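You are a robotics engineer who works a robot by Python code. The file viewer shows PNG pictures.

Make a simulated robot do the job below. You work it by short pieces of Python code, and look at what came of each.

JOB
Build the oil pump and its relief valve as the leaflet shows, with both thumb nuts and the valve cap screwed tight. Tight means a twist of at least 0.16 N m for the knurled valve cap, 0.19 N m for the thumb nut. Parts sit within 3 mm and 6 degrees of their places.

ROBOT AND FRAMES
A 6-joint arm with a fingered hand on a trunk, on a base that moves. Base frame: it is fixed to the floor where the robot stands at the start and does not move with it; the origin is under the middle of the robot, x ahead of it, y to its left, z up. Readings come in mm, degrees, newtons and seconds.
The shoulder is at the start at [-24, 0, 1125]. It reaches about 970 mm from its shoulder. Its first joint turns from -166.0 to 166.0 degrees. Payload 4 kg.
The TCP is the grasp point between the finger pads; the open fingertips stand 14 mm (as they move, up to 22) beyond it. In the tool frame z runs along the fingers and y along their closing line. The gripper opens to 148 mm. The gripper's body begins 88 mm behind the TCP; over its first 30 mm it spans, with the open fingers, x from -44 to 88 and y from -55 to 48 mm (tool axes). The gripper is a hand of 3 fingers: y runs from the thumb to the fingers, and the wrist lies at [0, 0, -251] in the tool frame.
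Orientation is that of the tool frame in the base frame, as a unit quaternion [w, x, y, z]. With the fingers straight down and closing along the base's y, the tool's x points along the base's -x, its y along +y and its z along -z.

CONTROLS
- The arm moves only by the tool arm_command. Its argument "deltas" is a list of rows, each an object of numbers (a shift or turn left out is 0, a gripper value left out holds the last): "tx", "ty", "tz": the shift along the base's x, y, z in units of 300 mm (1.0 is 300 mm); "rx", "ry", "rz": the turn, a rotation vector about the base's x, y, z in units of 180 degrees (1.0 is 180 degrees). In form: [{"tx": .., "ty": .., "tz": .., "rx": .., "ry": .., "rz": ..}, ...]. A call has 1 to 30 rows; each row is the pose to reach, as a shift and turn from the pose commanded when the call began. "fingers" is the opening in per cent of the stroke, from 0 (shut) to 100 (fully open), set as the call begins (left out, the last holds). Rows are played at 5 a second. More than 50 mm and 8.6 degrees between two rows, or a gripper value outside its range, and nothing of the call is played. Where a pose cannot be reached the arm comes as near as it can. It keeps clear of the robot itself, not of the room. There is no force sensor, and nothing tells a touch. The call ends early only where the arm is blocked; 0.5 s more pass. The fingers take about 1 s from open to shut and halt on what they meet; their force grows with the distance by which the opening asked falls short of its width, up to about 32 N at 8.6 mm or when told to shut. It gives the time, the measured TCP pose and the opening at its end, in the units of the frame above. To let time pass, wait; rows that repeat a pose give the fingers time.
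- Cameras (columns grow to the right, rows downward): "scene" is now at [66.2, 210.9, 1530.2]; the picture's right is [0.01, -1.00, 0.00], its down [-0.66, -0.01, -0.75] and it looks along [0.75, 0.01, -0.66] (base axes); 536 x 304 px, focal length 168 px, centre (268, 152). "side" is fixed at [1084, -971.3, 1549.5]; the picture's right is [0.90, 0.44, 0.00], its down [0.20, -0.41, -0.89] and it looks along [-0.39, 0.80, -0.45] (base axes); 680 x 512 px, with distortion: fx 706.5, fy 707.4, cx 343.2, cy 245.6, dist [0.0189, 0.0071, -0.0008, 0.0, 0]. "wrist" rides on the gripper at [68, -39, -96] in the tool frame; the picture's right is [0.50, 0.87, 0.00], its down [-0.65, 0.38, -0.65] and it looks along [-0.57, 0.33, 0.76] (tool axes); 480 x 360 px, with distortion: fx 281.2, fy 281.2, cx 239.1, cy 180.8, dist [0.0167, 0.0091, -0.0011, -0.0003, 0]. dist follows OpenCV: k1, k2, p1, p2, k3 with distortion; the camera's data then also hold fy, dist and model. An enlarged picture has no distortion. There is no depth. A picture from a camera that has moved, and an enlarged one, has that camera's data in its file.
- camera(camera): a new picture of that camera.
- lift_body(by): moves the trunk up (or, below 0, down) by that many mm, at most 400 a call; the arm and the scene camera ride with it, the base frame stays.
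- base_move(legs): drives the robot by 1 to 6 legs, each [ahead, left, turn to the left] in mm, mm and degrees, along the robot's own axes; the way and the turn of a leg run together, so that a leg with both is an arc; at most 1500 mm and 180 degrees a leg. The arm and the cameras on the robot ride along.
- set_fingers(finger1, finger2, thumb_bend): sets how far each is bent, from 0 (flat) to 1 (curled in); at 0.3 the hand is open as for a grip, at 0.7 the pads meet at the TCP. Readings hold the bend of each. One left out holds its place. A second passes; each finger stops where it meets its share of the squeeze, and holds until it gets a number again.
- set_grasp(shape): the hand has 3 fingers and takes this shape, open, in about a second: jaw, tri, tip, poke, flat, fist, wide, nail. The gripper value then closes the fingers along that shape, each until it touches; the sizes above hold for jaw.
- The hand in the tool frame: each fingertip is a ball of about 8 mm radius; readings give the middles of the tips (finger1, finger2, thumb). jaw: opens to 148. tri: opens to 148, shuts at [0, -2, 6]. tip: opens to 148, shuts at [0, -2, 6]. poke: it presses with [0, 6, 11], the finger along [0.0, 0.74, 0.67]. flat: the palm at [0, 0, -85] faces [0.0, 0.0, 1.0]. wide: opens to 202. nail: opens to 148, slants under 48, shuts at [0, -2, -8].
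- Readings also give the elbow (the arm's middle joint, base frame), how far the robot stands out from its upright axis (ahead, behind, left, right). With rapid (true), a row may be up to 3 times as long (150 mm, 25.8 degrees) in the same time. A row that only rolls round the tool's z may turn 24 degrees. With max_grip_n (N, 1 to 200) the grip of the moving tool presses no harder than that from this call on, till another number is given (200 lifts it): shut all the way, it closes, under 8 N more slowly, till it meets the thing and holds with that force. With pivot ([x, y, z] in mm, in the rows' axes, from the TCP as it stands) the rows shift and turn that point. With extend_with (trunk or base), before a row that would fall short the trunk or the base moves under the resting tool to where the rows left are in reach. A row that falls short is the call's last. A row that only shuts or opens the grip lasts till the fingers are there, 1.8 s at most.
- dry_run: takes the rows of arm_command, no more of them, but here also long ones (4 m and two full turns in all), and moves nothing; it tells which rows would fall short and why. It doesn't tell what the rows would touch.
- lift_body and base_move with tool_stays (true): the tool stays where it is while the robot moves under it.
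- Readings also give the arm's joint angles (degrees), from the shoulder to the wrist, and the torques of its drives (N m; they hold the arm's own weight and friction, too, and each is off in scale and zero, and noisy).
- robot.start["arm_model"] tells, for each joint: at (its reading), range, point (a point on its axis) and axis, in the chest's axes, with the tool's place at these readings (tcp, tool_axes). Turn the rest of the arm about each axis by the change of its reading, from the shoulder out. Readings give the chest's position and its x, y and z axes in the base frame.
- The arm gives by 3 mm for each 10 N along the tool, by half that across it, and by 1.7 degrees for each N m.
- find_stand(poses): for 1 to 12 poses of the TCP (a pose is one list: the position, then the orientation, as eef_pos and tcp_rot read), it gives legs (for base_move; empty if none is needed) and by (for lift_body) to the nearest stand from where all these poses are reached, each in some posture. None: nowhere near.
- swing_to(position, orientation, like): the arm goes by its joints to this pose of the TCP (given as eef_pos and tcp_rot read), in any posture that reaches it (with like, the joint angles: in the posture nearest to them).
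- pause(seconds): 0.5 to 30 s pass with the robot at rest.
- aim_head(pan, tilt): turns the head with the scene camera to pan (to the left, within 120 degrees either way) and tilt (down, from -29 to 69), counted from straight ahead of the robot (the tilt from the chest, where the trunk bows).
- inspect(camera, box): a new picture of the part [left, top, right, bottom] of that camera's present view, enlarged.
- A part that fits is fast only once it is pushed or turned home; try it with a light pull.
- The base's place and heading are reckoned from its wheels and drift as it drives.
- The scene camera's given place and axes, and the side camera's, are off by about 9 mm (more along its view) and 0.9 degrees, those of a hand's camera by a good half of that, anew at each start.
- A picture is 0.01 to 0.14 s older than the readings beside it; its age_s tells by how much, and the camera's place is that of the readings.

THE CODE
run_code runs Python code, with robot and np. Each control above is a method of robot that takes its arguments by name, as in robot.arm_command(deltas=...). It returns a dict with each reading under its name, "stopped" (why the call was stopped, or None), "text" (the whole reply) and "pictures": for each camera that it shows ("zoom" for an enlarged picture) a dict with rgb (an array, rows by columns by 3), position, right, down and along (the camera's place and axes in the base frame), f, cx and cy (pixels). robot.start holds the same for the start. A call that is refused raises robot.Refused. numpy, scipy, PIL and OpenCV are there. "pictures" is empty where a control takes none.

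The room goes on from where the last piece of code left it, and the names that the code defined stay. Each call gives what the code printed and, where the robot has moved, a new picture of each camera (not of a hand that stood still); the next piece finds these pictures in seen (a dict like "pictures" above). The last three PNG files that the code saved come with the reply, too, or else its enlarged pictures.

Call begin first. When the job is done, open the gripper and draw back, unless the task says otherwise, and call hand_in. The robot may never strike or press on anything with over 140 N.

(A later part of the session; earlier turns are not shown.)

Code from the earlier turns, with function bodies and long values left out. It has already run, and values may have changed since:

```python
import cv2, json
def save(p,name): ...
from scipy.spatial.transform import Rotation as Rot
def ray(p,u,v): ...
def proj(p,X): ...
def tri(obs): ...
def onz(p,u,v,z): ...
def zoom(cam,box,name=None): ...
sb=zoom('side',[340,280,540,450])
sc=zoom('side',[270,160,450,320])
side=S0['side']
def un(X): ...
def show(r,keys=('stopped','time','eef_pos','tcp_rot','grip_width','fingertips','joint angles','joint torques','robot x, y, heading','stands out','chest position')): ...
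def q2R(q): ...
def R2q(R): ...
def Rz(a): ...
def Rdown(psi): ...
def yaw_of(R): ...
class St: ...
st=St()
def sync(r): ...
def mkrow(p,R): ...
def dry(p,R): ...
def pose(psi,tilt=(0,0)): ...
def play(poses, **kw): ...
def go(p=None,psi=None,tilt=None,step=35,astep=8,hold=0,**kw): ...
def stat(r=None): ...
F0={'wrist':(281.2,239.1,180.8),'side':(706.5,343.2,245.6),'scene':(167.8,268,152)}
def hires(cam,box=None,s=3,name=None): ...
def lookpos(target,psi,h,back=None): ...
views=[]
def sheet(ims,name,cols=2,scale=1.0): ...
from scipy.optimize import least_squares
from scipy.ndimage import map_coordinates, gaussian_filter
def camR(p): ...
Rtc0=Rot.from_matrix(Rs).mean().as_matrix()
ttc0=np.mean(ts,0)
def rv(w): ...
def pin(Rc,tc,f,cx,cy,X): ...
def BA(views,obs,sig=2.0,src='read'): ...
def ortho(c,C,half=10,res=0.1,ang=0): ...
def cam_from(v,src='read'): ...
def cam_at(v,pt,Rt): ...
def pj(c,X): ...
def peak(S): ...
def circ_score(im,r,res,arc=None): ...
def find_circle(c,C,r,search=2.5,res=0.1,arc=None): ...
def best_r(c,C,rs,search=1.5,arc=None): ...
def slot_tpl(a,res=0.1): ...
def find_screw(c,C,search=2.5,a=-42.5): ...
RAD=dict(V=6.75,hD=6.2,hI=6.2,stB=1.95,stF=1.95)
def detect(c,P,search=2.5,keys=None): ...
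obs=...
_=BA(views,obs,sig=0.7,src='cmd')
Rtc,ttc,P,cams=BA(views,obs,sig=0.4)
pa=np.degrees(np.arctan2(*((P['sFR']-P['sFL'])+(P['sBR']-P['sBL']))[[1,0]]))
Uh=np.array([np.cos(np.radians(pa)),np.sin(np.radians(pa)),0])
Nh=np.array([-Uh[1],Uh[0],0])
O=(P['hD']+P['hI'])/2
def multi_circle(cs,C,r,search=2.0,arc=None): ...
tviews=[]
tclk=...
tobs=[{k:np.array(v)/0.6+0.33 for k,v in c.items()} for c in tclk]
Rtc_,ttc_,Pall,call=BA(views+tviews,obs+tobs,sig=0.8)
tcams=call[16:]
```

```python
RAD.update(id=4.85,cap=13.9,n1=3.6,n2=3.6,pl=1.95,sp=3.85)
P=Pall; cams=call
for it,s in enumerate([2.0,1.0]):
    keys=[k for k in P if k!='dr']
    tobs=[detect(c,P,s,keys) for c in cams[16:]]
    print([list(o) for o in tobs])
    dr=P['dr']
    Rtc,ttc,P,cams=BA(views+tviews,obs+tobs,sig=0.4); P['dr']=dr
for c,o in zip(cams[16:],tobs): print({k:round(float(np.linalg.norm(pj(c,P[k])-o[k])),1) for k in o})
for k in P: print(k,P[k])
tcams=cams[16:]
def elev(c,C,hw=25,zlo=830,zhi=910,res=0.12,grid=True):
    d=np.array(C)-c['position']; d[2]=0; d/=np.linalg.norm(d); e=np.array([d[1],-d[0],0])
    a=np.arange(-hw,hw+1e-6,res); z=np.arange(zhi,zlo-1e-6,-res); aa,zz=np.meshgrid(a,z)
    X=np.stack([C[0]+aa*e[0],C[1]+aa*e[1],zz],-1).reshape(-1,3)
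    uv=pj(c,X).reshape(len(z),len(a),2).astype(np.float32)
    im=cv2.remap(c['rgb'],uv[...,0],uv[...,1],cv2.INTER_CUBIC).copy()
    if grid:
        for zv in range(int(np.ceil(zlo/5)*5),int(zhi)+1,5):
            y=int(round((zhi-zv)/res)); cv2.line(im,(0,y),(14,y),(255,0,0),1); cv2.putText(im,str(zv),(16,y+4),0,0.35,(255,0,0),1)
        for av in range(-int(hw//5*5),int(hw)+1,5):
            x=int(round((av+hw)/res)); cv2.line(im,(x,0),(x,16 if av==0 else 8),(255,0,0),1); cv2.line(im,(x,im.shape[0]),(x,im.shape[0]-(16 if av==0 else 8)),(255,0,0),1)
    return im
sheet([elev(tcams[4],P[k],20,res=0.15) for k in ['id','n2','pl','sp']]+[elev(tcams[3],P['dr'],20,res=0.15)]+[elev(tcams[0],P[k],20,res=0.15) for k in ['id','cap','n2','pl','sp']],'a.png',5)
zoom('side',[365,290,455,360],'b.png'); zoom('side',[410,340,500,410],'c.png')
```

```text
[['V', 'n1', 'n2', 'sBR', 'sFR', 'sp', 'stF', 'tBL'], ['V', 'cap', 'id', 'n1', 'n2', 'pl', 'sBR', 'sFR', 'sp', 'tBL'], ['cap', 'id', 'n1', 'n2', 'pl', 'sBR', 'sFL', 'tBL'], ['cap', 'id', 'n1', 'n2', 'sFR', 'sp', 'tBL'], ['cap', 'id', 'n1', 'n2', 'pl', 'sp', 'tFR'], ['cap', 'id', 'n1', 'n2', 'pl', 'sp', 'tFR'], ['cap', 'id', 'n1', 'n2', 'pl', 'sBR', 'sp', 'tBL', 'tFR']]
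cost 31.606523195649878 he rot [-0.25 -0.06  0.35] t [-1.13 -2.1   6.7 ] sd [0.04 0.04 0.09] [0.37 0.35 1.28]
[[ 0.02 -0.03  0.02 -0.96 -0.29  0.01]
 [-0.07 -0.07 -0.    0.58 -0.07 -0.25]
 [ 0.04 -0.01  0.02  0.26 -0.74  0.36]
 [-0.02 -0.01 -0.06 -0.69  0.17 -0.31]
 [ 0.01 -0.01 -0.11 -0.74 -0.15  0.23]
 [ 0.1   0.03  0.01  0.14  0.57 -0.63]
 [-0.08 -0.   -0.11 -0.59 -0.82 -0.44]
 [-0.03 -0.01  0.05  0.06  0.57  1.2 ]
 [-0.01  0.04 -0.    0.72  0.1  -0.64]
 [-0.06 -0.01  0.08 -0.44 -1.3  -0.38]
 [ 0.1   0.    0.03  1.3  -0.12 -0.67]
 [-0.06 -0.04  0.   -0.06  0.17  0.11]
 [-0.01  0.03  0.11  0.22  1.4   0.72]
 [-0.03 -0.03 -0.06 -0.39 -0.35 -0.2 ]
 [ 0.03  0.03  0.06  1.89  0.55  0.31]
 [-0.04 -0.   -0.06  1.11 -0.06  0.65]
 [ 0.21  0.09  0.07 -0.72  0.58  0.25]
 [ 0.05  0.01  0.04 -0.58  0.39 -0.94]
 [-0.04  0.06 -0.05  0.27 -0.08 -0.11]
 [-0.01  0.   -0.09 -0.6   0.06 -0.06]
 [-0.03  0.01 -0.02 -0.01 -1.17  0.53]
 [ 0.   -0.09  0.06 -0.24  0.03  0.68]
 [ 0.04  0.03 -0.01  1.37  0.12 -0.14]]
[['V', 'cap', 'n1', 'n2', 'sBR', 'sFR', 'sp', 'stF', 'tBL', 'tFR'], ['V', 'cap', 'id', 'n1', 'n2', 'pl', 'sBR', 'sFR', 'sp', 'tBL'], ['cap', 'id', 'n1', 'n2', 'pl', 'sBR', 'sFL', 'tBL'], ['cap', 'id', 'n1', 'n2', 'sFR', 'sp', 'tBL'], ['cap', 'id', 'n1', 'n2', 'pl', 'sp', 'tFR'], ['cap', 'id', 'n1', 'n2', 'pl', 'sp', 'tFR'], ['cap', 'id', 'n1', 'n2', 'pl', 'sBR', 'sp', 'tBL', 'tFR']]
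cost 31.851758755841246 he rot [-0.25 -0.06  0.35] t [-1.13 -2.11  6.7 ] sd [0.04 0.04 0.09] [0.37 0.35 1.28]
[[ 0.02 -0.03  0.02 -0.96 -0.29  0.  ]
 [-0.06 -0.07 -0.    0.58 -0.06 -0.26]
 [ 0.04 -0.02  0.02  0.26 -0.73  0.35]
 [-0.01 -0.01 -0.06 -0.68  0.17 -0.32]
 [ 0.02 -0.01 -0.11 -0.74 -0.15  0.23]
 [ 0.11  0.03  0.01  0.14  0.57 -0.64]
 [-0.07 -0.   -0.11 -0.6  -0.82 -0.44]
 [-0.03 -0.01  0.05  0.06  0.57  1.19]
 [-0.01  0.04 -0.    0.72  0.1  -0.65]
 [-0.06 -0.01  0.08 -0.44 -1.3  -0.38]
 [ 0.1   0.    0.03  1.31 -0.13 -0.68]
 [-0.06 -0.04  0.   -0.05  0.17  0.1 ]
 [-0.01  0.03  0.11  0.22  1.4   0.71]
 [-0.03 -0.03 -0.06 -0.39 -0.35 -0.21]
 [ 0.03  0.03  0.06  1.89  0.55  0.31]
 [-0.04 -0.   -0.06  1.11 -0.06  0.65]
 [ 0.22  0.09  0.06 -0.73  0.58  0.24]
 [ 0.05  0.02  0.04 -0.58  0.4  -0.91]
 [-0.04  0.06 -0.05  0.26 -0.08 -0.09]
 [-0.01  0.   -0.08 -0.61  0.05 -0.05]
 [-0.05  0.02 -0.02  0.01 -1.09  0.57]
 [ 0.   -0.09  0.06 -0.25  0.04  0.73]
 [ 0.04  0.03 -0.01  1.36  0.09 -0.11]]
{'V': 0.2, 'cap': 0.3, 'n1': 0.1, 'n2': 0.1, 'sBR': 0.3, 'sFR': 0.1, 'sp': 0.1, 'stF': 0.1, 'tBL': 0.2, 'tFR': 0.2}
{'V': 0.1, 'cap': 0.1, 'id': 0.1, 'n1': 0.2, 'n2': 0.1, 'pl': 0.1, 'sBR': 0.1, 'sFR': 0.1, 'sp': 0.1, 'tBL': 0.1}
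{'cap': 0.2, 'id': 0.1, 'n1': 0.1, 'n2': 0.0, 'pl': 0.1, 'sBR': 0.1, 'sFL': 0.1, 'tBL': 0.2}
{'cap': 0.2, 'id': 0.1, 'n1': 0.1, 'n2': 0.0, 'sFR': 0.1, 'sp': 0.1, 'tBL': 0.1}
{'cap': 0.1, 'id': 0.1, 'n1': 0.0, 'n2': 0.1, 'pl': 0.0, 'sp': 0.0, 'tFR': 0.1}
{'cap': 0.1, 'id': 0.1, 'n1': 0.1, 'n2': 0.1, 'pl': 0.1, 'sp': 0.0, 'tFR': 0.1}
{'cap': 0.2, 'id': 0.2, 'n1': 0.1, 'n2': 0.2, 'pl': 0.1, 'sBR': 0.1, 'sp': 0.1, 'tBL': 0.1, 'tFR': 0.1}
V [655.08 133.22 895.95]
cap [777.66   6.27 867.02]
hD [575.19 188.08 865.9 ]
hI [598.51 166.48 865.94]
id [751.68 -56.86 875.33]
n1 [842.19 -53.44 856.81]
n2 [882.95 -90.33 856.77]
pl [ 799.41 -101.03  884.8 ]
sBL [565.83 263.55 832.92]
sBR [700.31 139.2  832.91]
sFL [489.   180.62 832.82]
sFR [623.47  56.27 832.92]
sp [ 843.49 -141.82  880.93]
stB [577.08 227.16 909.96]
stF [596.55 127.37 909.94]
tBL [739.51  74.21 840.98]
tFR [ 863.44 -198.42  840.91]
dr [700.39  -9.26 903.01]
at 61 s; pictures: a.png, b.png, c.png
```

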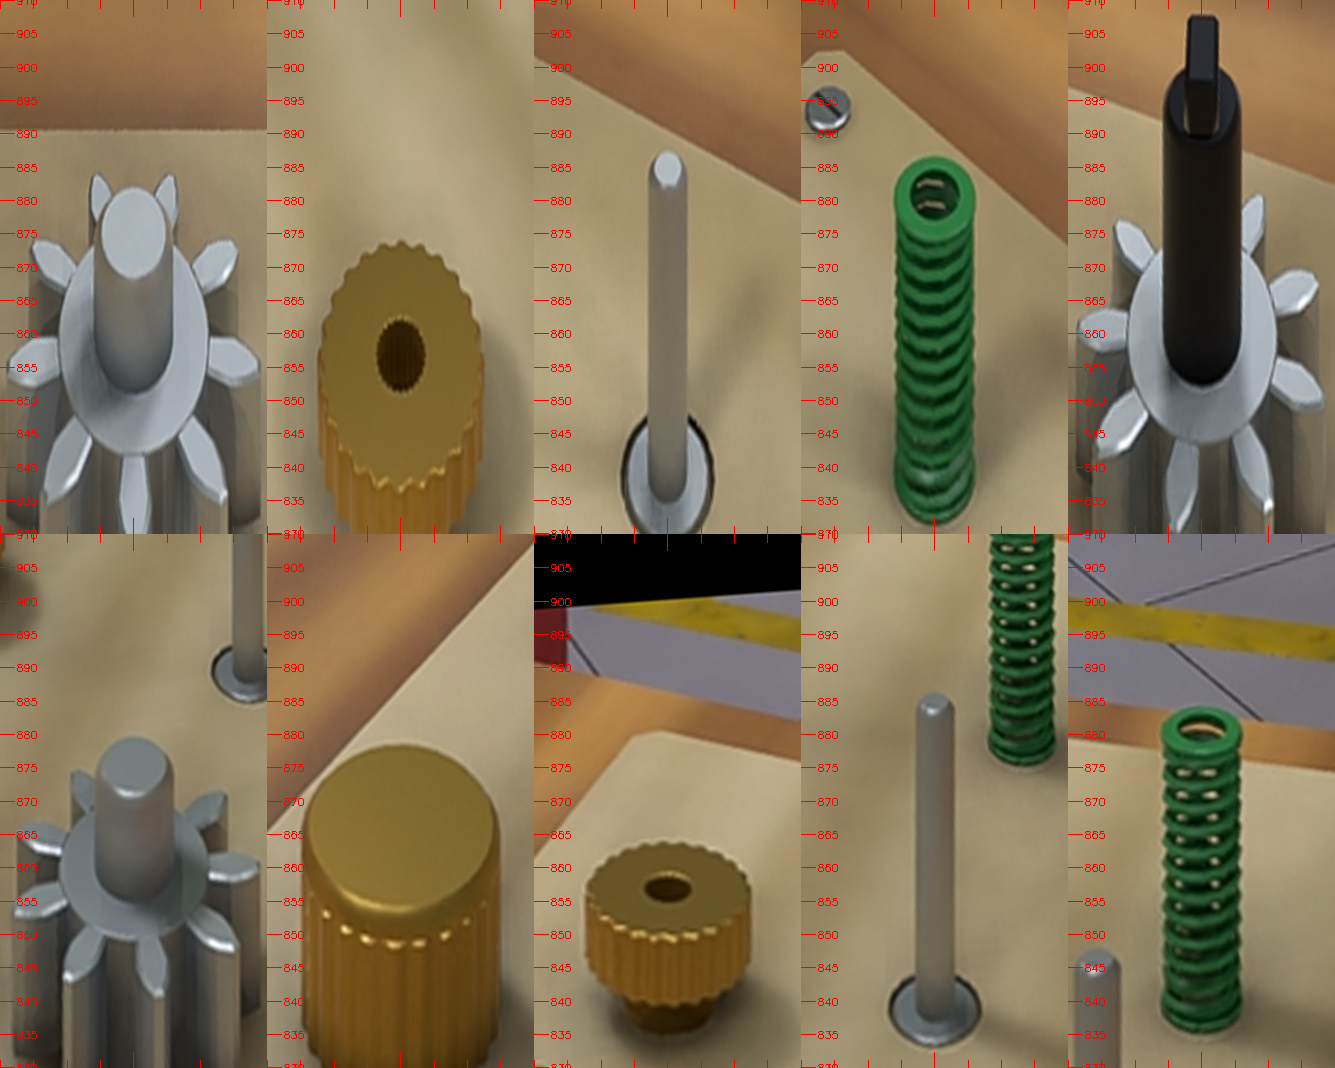

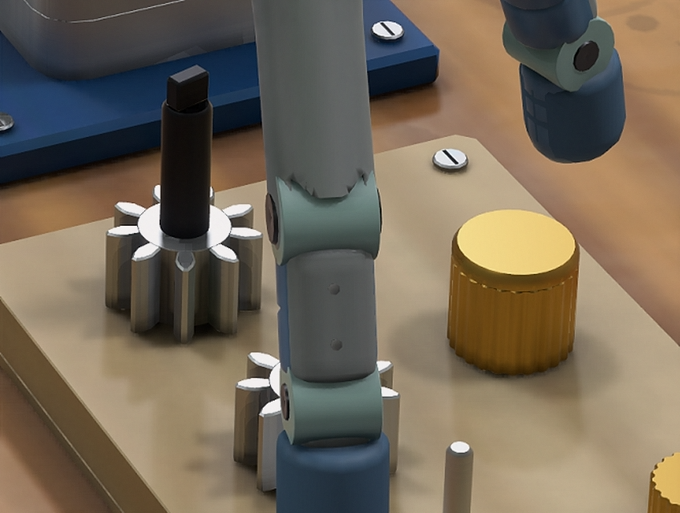

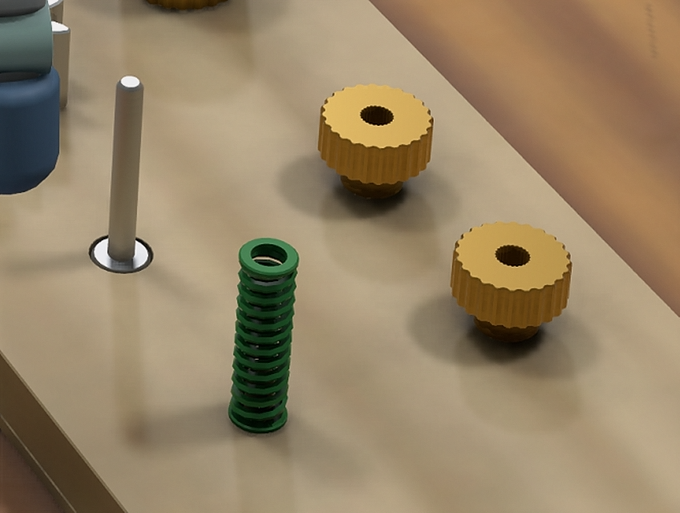

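```python
go((760,-60,1000),psi=-60,hold=1)
def fing(pct,n=4,**kw):
    return play([(st.p,st.psi,st.tilt)]*n,fingers=float(pct),**kw)
def sidebox(X,hw=50):
    uv=proj(side,X); return [uv[0]-hw,uv[1]-hw*0.75,uv[0]+hw,uv[1]+hw*0.75]
ims=[];wims=[]
for sh in ['tri','jaw','tip','nail']:
    r=robot.set_grasp(shape=sh); st.r=r
    for pct in [50,25,10,0]:
        r=fing(pct); print(sh,pct,r['grip_width'],r['bend'],r['fingertips'])
        if pct in (25,10):
            ims.append(zoom('side',sidebox(st.p+[0,0,35],70))); wims.append(zoom('wrist',[60,45,420,315]))
sheet(ims,'a.png',4,0.55); sheet(wims,'b.png',4,0.75)
```

```text
tri 50 73.9 [0.5, 0.5, 0.5] [[38.1, 21.8, 5.9], [-38.4, 22.4, 5.9], [0.0, -44.6, 5.6]]
tri 25 36.0 [0.6, 0.6, 0.6] [[22.7, 12.9, 6.2], [-22.3, 13.5, 6.5], [0.7, -25.9, 5.5]]
tri 10 14.0 [0.66, 0.66, 0.66] [[13.6, 6.5, 6.8], [-13.3, 6.9, 6.4], [-0.6, -16.4, 5.8]]
tri 0 0.0 [0.71, 0.71, 0.7] [[5.1, 3.1, 5.6], [-5.0, 3.5, 5.8], [0.3, -4.8, 5.5]]
jaw 50 74.1 [0.5, 0.5, 0.5] [[38.8, 21.5, 5.4], [-39.2, 22.8, 6.1], [0.2, -44.2, 6.5]]
jaw 25 36.3 [0.6, 0.6, 0.6] [[23.2, 13.5, 6.4], [-22.6, 12.0, 5.7], [-0.5, -27.0, 6.2]]
jaw 10 13.6 [0.66, 0.66, 0.67] [[13.0, 6.3, 5.7], [-13.9, 8.9, 5.6], [0.1, -15.1, 5.7]]
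jaw 0 0.0 [0.71, 0.71, 0.7] [[5.0, 4.1, 6.7], [-5.4, 4.0, 5.1], [0.5, -4.0, 6.3]]
tip 50 73.8 [0.5, 0.5, 0.5] [[37.6, 22.3, 5.8], [-39.2, 22.4, 5.8], [0.2, -45.3, 6.4]]
tip 25 36.2 [0.6, 0.6, 0.6] [[23.1, 13.5, 5.3], [-23.1, 12.9, 6.3], [0.0, -26.5, 4.9]]
tip 10 13.4 [0.67, 0.67, 0.66] [[13.2, 7.2, 5.6], [-12.4, 7.1, 5.0], [-0.5, -14.6, 5.9]]
tip 0 0.0 [0.7, 0.7, 0.7] [[5.1, 4.1, 6.1], [-4.7, 3.7, 6.4], [-0.5, -3.9, 5.2]]
nail 50 72.3 [0.5, 0.5, 0.5] [[38.9, 22.3, 6.3], [-38.5, 21.9, 6.1], [0.3, -44.9, 6.1]]
nail 25 35.4 [0.65, 0.65, 0.53] [[22.1, 12.8, -8.3], [-23.4, 13.7, -8.0], [0.2, -25.7, -8.5]]
nail 10 14.0 [0.71, 0.71, 0.6] [[13.0, 8.1, -7.6], [-13.3, 8.4, -7.7], [0.1, -14.0, -8.1]]
nail 0 0.0 [0.75, 0.75, 0.83] [[5.2, 3.8, -8.1], [-6.2, 3.4, -9.0], [-0.6, -3.5, -8.8]]
at 97 s; pictures: scene, wrist, side, a.png, b.png
```

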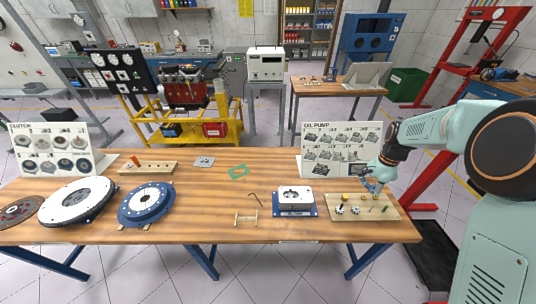

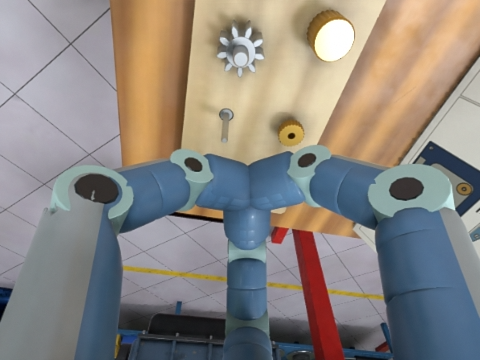

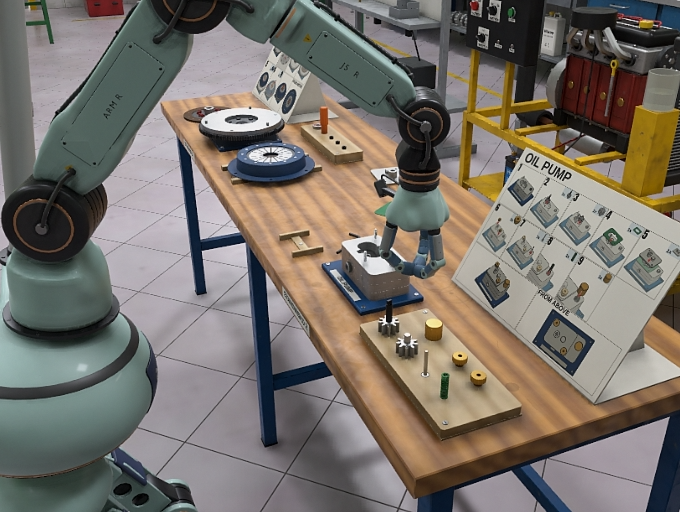

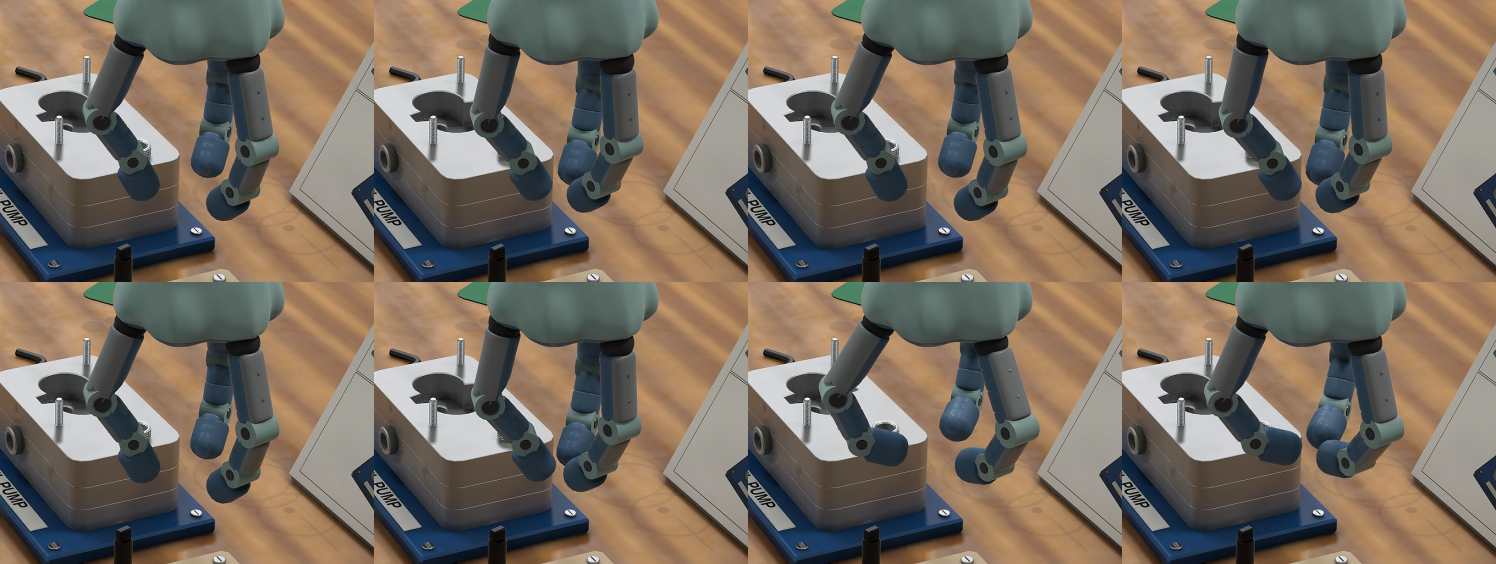

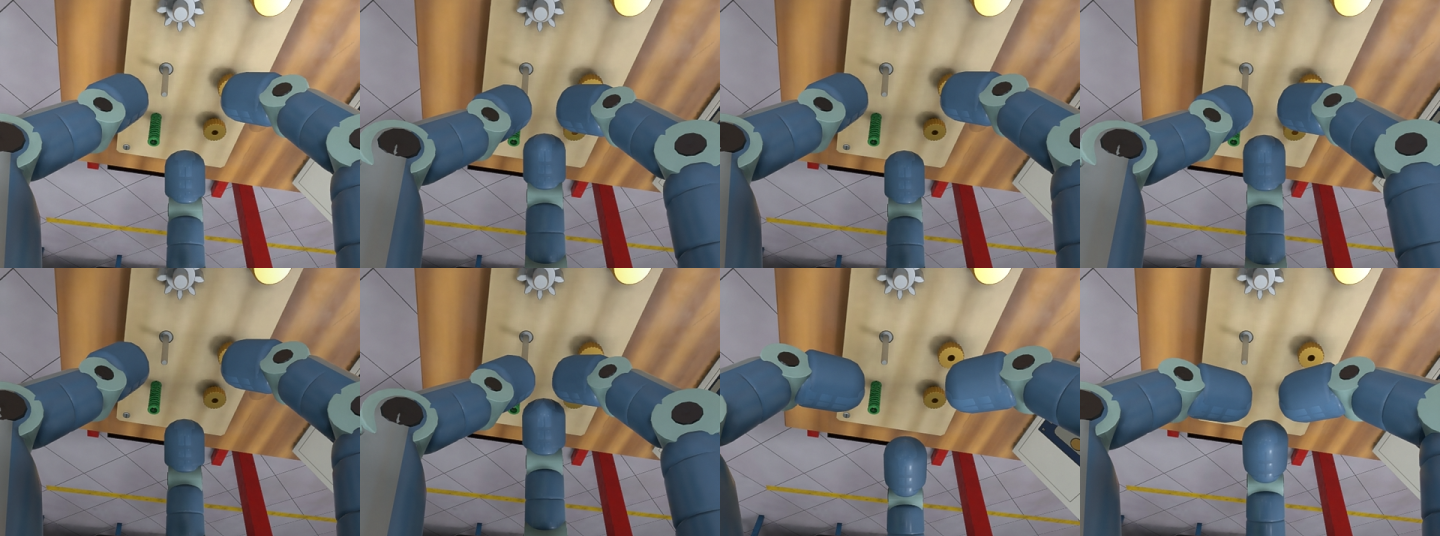

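```python
r=robot.set_grasp(shape='tri'); st.r=r
FIX=['sBL','sBR','sFL','sFR','tBL','tFR','stB','stF','V','hD','hI','id','cap','n1','n2','pl','sp']
st.bias=np.zeros(3); st.Wy=0.0; st.Wt=np.zeros(3)   # world = Rz(Wy) base + Wt
def b2w(p): return Rz(st.Wy)@np.array(p,float)+st.Wt
def w2b(p): return Rz(-st.Wy)@(np.array(p,float)-st.Wt)
def pnp(v,o,pt0,Rt0,sp=1.0,sr=0.12,sig=0.4):
    ks=list(o); X=np.array([P[k] for k in ks]); uv=np.array([o[k] for k in ks])
    def f(x):
        Rt=rv(x[:3])@Rt0; pt=pt0+x[3:]
        return np.r_[((pin(Rt@Rtc,pt+Rt@ttc,v['f'],v['cx'],v['cy'],X)-uv)/sig).ravel(),x[:3]/np.radians(sr),x[3:]/sp]
    s=least_squares(f,np.zeros(6),loss='soft_l1',x_scale=[0.002]*3+[1]*3)
    s=least_squares(f,s.x,loss='cauchy',f_scale=2,x_scale=[0.002]*3+[1]*3)
    e=np.linalg.norm(s.fun[:2*len(ks)].reshape(-1,2),axis=1)*sig
    sd=np.sqrt(np.diag(np.linalg.inv(s.jac.T@s.jac)))[3:]
    return cam_at(v,pt0+s.x[3:],rv(s.x[:3])@Rt0),dict(zip(ks,e)),sd
def locate(v,keys=None,search=4,verbose=True):
    keys=keys or FIX
    Rt0=Rz(st.Wy)@camR(v)@Rtc0.T; pt0=b2w((np.array(v['read']['eef_pos'])+(v['position']-camR(v)@Rtc0.T@ttc0))/2)
    c=cam_at(v,pt0,Rt0)
    for s in (search,1.0):
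        o=detect(c,P,s,keys)
        if len(o)<2: print('few features',list(o)); return c
        c,e,sd=pnp(v,o,pt0,Rt0,sp=max(1.0,search/4))
    c['e']=e; c['sd']=sd
    if verbose:
        pt,Rt=c['tool']; Rc=Rz(st.Wy)@pose(v['cmd'][1],v['cmd'][2])
        print('tool',pt,'-cmd',pt-b2w(v['cmd'][0]),'rot',np.degrees(Rot.from_matrix(Rt@Rc.T).as_rotvec()),'sd',sd,{k:round(float(x),1) for k,x in e.items()})
    return c
def look(keys=None,s=3,box=[0,0,480,330],**kw):
    return locate(hires('wrist',box,s),keys,**kw)
# side camera
sv=hires('side',[310,215,530,445],6)
s0=dict(sv)
sclk=dict(tFR=(sb,355,430),tBL=(sb,295,96),sFR=(sc,350,470),sBR=(sc,521,430),sFL=(sc,237,332),stF=(sc,357,293),stB=(sc,390,221),cap=(sb,321,129),pl=(sb,299,214),sp=(sb,356,286),n1=(sb,401,229),n2=(sb,457,286),id=(sb,241,164))
def side_fit(o,sig=0.5):
    ks=list(o); X=np.array([P[k] for k in ks]); uv=np.array([o[k] for k in ks])
    f=lambda x: np.r_[((pin(rv(x[:3])@camR(s0),s0['position']+x[3:],s0['f'],s0['cx'],s0['cy'],X)-uv)/sig).ravel(),x[:3]/0.03,x[3:]/30]
    s=least_squares(f,np.zeros(6),loss='soft_l1',x_scale=[0.001]*3+[1]*3)
    Rc=rv(s.x[:3])@camR(s0); print(np.degrees(s.x[:3]),s.x[3:],dict(zip(ks,np.linalg.norm(s.fun[:-6].reshape(-1,2)*sig,axis=1).round(1).tolist())))
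    return dict(position=s0['position']+s.x[3:],right=Rc[:,0],down=Rc[:,1],along=Rc[:,2])
o={k:np.array([(u-p['cx'])/p['f']*sv['f']+sv['cx'],(v-p['cy'])/p['f']*sv['f']+sv['cy']]) for k,(p,u,v) in sclk.items()}
SIDE=side_fit(o,2); sv.update(SIDE)
sheet([ortho(sv,P[k],16,0.16) for k in sclk],'a.png',7)
go((P['dr'][0],P['dr'][1],940),psi=-7,hold=2); fing(30)
c=look()
for d in [(0.3,0,0),(0.3,0,0),(0.3,0,0),(0,0.3,0),(0,0.3,0),(-0.3,0,0),(-0.3,0,0),(0,0,-1),(0,0,-1)]:
    go(st.p+d,hold=1); print(d,end=' '); c=look()
save(c,'b.png')
```

```text
[-0.31  0.37 -1.18] [-14.   -14.36  -9.41] {'tFR': 1.4, 'tBL': 1.5, 'sFR': 1.5, 'sBR': 1.4, 'sFL': 1.1, 'stF': 1.0, 'stB': 0.3, 'cap': 2.4, 'pl': 1.1, 'sp': 0.6, 'n1': 0.6, 'n2': 1.5, 'id': 0.8}
tool [701.74 -10.15 939.92] -cmd [ 1.35 -0.88 -0.08] rot [-0.02 -0.16 -0.  ] sd [0.34 0.3  0.46] {'cap': 0.1, 'n1': 0.1, 'n2': 0.1}
(0.3, 0, 0) tool [701.78 -10.14 939.9 ] -cmd [ 1.09 -0.88 -0.1 ] rot [-0.02 -0.16  0.01] sd [0.34 0.3  0.46] {'cap': 0.1, 'n1': 0.0, 'n2': 0.1}
(0.3, 0, 0) tool [702.44  -9.34 939.76] -cmd [ 1.45 -0.08 -0.24] rot [-0.06 -0.19 -0.  ] sd [0.33 0.29 0.44] {'cap': 0.1, 'n1': 0.0, 'n2': 0.1}
(0.3, 0, 0) tool [701.68 -10.15 939.27] -cmd [ 0.39 -0.89 -0.73] rot [-0.07 -0.09  0.07] sd [0.33 0.3  0.45] {'cap': 0.1, 'n1': 0.1, 'n2': 0.1}
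(0, 0.3, 0) tool [701.91  -9.84 939.61] -cmd [ 0.62 -0.88 -0.39] rot [-0.08 -0.1   0.08] sd [0.33 0.29 0.44] {'cap': 0.1, 'n1': 0.1, 'n2': 0.1}
(0, 0.3, 0) tool [701.9   -9.84 939.6 ] -cmd [ 0.61 -1.18 -0.4 ] rot [-0.08 -0.09  0.08] sd [0.33 0.29 0.44] {'cap': 0.1, 'n1': 0.1, 'n2': 0.1}
(-0.3, 0, 0) tool [701.91  -9.83 939.61] -cmd [ 0.92 -1.17 -0.39] rot [-0.08 -0.1   0.08] sd [0.33 0.3  0.44] {'cap': 0.1, 'n1': 0.1, 'n2': 0.1}
(-0.3, 0, 0) tool [701.92  -9.84 939.61] -cmd [ 1.23 -1.18 -0.39] rot [-0.08 -0.1   0.09] sd [0.33 0.29 0.44] {'cap': 0.1, 'n1': 0.1, 'n2': 0.1}
(0, 0, -1) tool [701.99  -9.76 938.93] -cmd [ 1.3  -1.1  -0.07] rot [-0.06 -0.14  0.05] sd [0.33 0.29 0.43] {'cap': 0.0, 'n1': 0.1, 'n2': 0.1}
(0, 0, -1) tool [701.5   -9.3  937.65] -cmd [ 0.81 -0.64 -0.35] rot [-0.03 -0.18  0.02] sd [0.35 0.3  0.44] {'cap': 0.1, 'n1': 0.0, 'n2': 0.1}
at 108 s; pictures: scene, wrist, side, a.png, b.png
```

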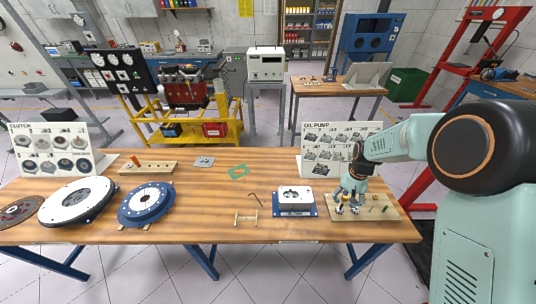

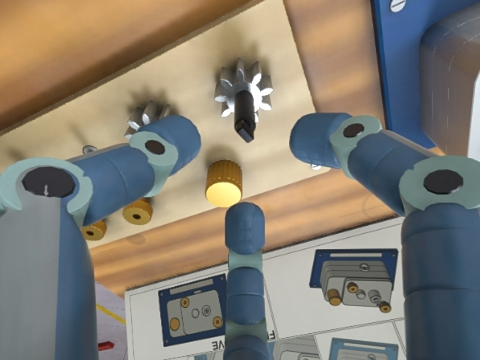

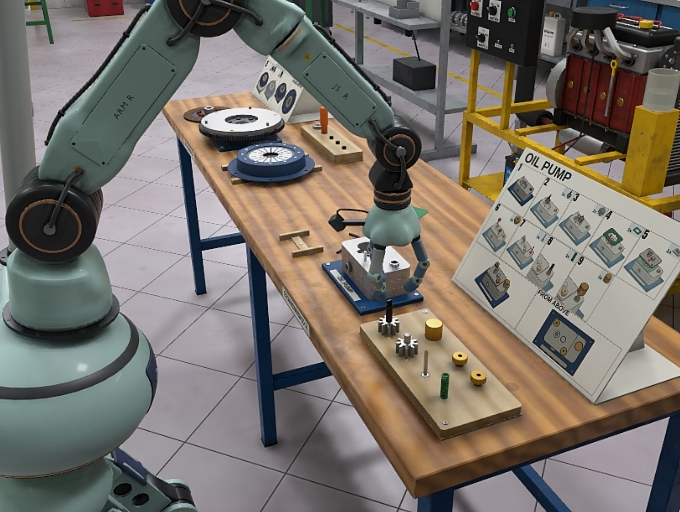

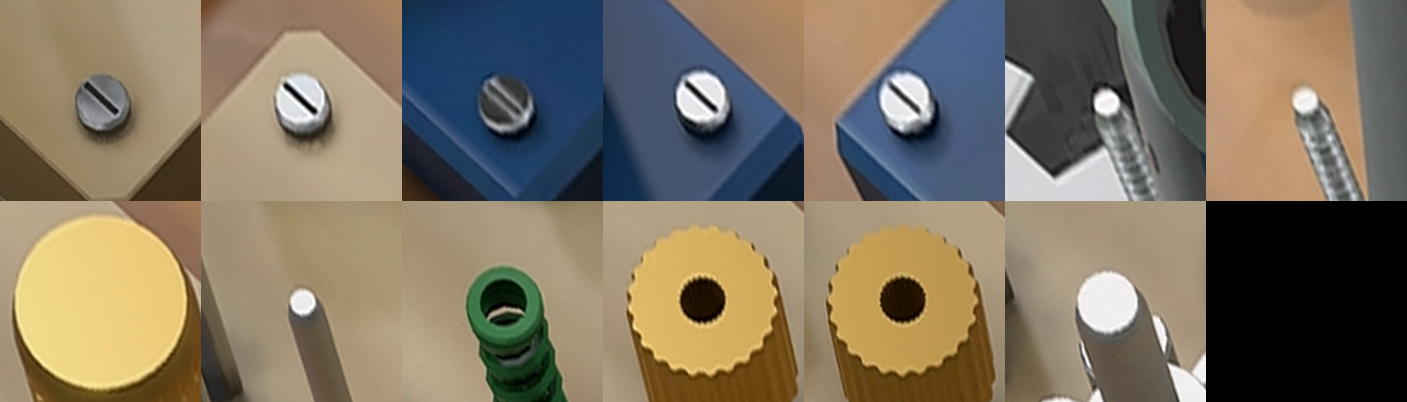

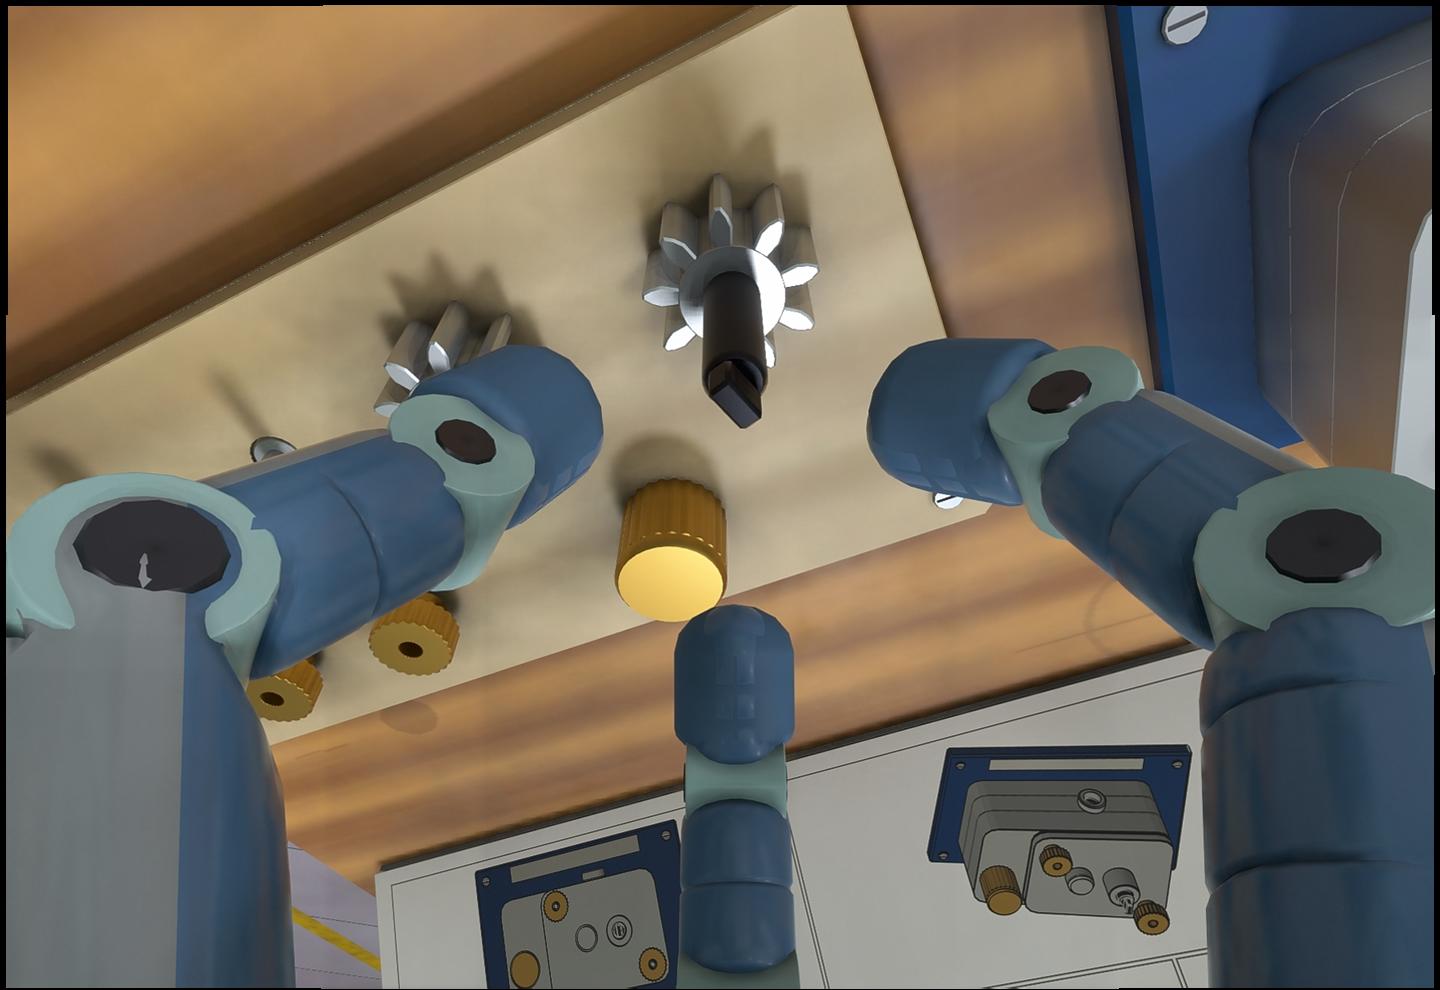

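```python
for it in range(2):
    o=detect(sv,P,2.0,list(sclk)); SIDE=side_fit(o,0.4); sv.update(SIDE)
def sview(X,hw=56,name=None):
    uv=pin(camR(SIDE),SIDE['position'],*F0['side'],np.array(X,float))[0]
    p=zoom('side',[uv[0]-hw,uv[1]-hw*0.753,uv[0]+hw,uv[1]+hw*0.753],name); p=dict(p); p.update(SIDE); return p
cs=[tcams[i] for i in (0,1,2,3,6)]+[c]
for k in ('dr','id'):
    X=np.r_[P[k][:2],860]
    print(best_r(tcams[2],X,np.arange(10.8,11.8,0.1)))
    for it in range(2):
        X,e=multi_circle(cs if k=='dr' else tcams,X,11.25,2); print(k,X,e)
    P[k+'H']=X; RAD[k+'H']=11.25
def teeth(c,C,r0=13,r1=18.5):
    # azimuth (world, mod 40) of the tooth centres on the top face at C, from the tooth outlines
    res=0.1; im=ortho(c,C,21,res).astype(np.float32).mean(2); n=im.shape[0]//2
    th=np.radians(np.arange(0,360,0.5)); rr=np.arange(r0,r1,0.25)
    pol=map_coordinates(im,[n-np.outer(rr,np.sin(th))/res,n+np.outer(rr,np.cos(th))/res],order=1).mean(0)
    fold=np.median(pol.reshape(9,80),0); z=(fold*np.exp(1j*np.arange(80)*2*np.pi/80)).sum()
    return np.degrees(np.angle(z))/9%40
def draw_teeth(c,C,ph,half=24,res=0.12):
    im=ortho(c,C,half,res).copy(); n=im.shape[0]//2
    for k in range(9):
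        a=np.radians(ph+40*k); f=lambda r:(int(round((n+r*np.cos(a)/res)*16)),int(round((n-r*np.sin(a)/res)*16)))
        cv2.line(im,f(11.25),f(19.25),(255,0,0),1,cv2.LINE_AA,4)
    cv2.circle(im,(n,n),int(11.25/res),(0,255,0),1)
    return im
phD=[teeth(c_,P['drH']) for c_ in cs]; phI=[teeth(c_,P['idH']) for c_ in tcams]; print(np.array(phD),np.array(phI))
sheet([draw_teeth(cs[i],P['drH'],np.median(phD)) for i in (1,3,5)]+[draw_teeth(tcams[i],P['idH'],np.median(phI)) for i in (2,4,5)]+[ortho(cs[i],np.r_[P['drH'][:2],903],8,0.04) for i in (1,3,5)],'a.png',3)
zoom('wrist',[155,270,235,330],'b.png')
```

```text
[-0.52  0.36 -1.29] [-14.7  -16.42  -2.97] {'tFR': 0.1, 'tBL': 0.0, 'sBR': 0.1, 'sFL': 0.1, 'stF': 0.1, 'stB': 0.1, 'cap': 0.4, 'pl': 0.2, 'sp': 0.3, 'n1': 0.1, 'n2': 0.3, 'id': 0.2}
[-0.52  0.36 -1.29] [-14.66 -16.5   -2.85] {'tFR': 0.2, 'tBL': 0.0, 'sBR': 0.1, 'sFL': 0.1, 'stF': 0.1, 'stB': 0.1, 'cap': 0.4, 'pl': 0.1, 'sp': 0.3, 'n1': 0.1, 'n2': 0.2, 'id': 0.2}
[(10.8, 3.35), (10.9, 3.91), (11.0, 4.46), (11.1, 4.54), (11.2, 4.36), (11.3, 4.14), (11.4, 3.89), (11.5, 3.36), (11.6, 2.79), (11.7, 2.5)]
dr [700.25  -9.46 860.43] [0.09 0.14 0.09 0.11 0.1  0.1 ]
dr [700.23  -9.47 860.45] [0.07 0.12 0.02 0.07 0.11 0.1 ]
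[(10.8, 3.71), (10.9, 4.18), (11.0, 4.98), (11.1, 5.12), (11.2, 4.79), (11.3, 4.42), (11.4, 4.04), (11.5, 3.52), (11.6, 3.12), (11.7, 2.85)]
id [751.7  -56.9  860.37] [0.09 0.11 0.14 0.12 0.12 0.06 0.25]
id [751.69 -56.89 860.41] [0.08 0.12 0.14 0.13 0.13 0.06 0.19]
[12.49 12.33 11.97 11.76 12.42 12.88] [8.06 7.21 7.61 7.96 6.9  7.36 7.56]
at 108 s; pictures: a.png, b.png
```

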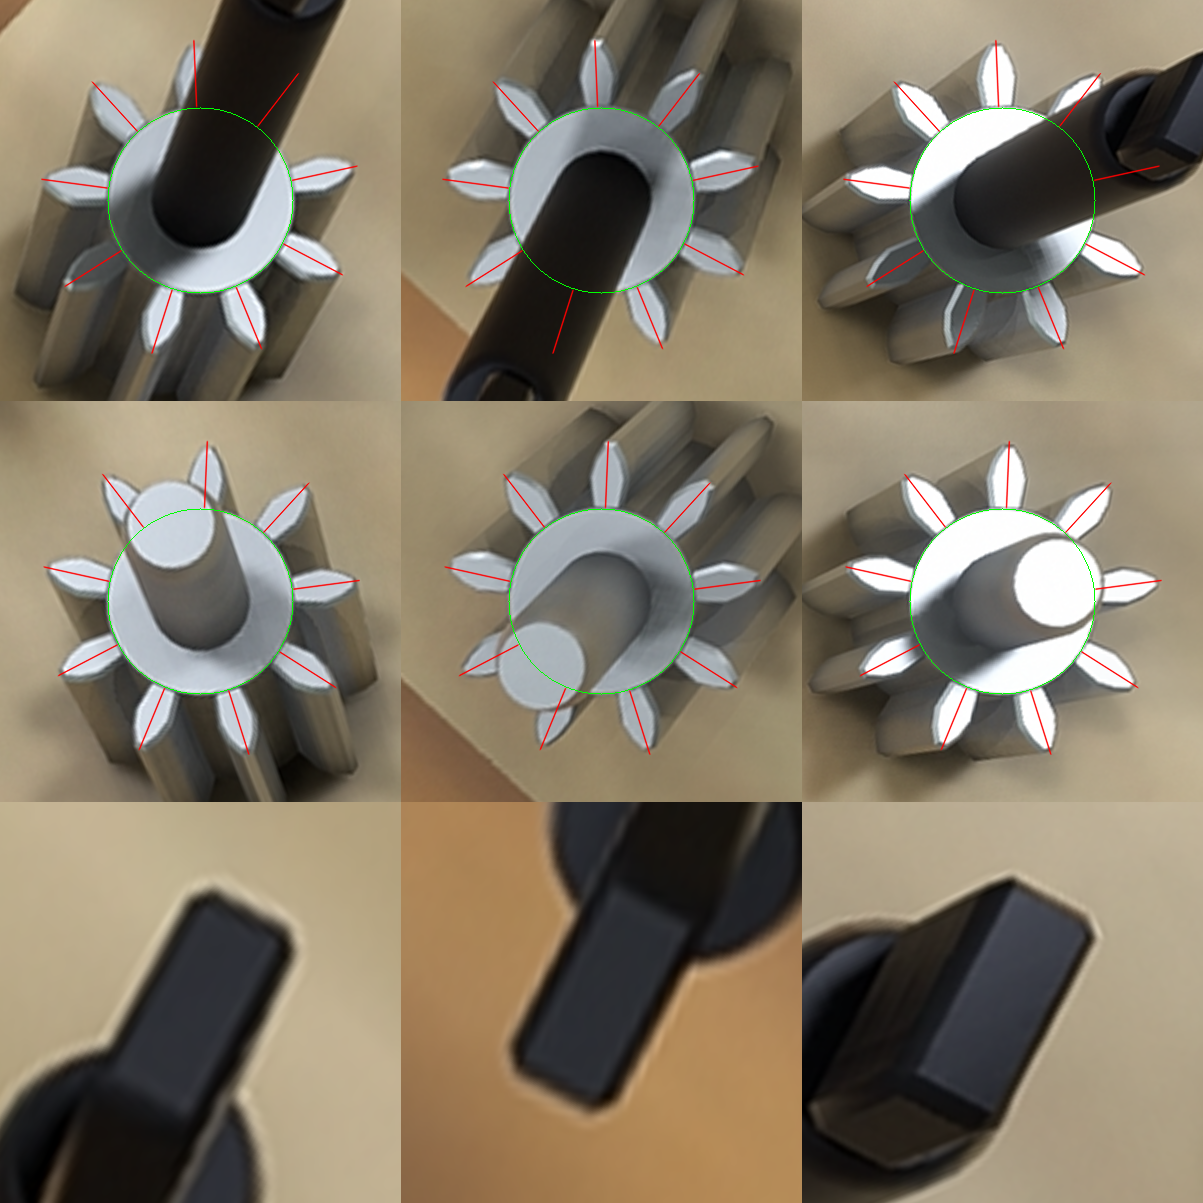

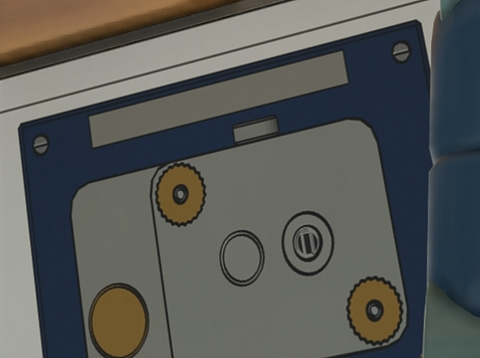

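```python
RAD['drH']=RAD['idH']=11.1
FIX+=['drH','idH']
def servo(tw,tol=0.3,n=5,keys=None,ztol=0.7,**kw):
    tw=np.array(tw,float)
    for i in range(n):
        c=look(keys,**kw); e=tw-c['tool'][0]
        if np.linalg.norm(e[:2])<tol and abs(e[2])<ztol: break
        if i<n-1: go(st.p+Rz(-st.Wy)@e*(1 if i==0 else 0.8),hold=1)
    print('servo err',-e)
    return c
D=P['drH']
go((D[0]-0.8,D[1]+0.7,925),psi=8); fing(24)
go((D[0]-0.8,D[1]+0.7,886),step=10,hold=1)
c=servo((D[0],D[1],886))
save(c,'a.png'); sview(np.r_[D[:2],880],name='b.png')
```

```text
tool [700.28  -9.76 885.45] -cmd [ 0.85 -0.99 -0.55] rot [ 0.   -0.06 -0.16] sd [0.1  0.07 0.11] {'sFR': 0.1, 'tBL': 0.3, 'cap': 0.3, 'drH': 0.1}
servo err [ 0.05 -0.29 -0.55]
at 111 s; pictures: scene, wrist, side, a.png, b.png
```

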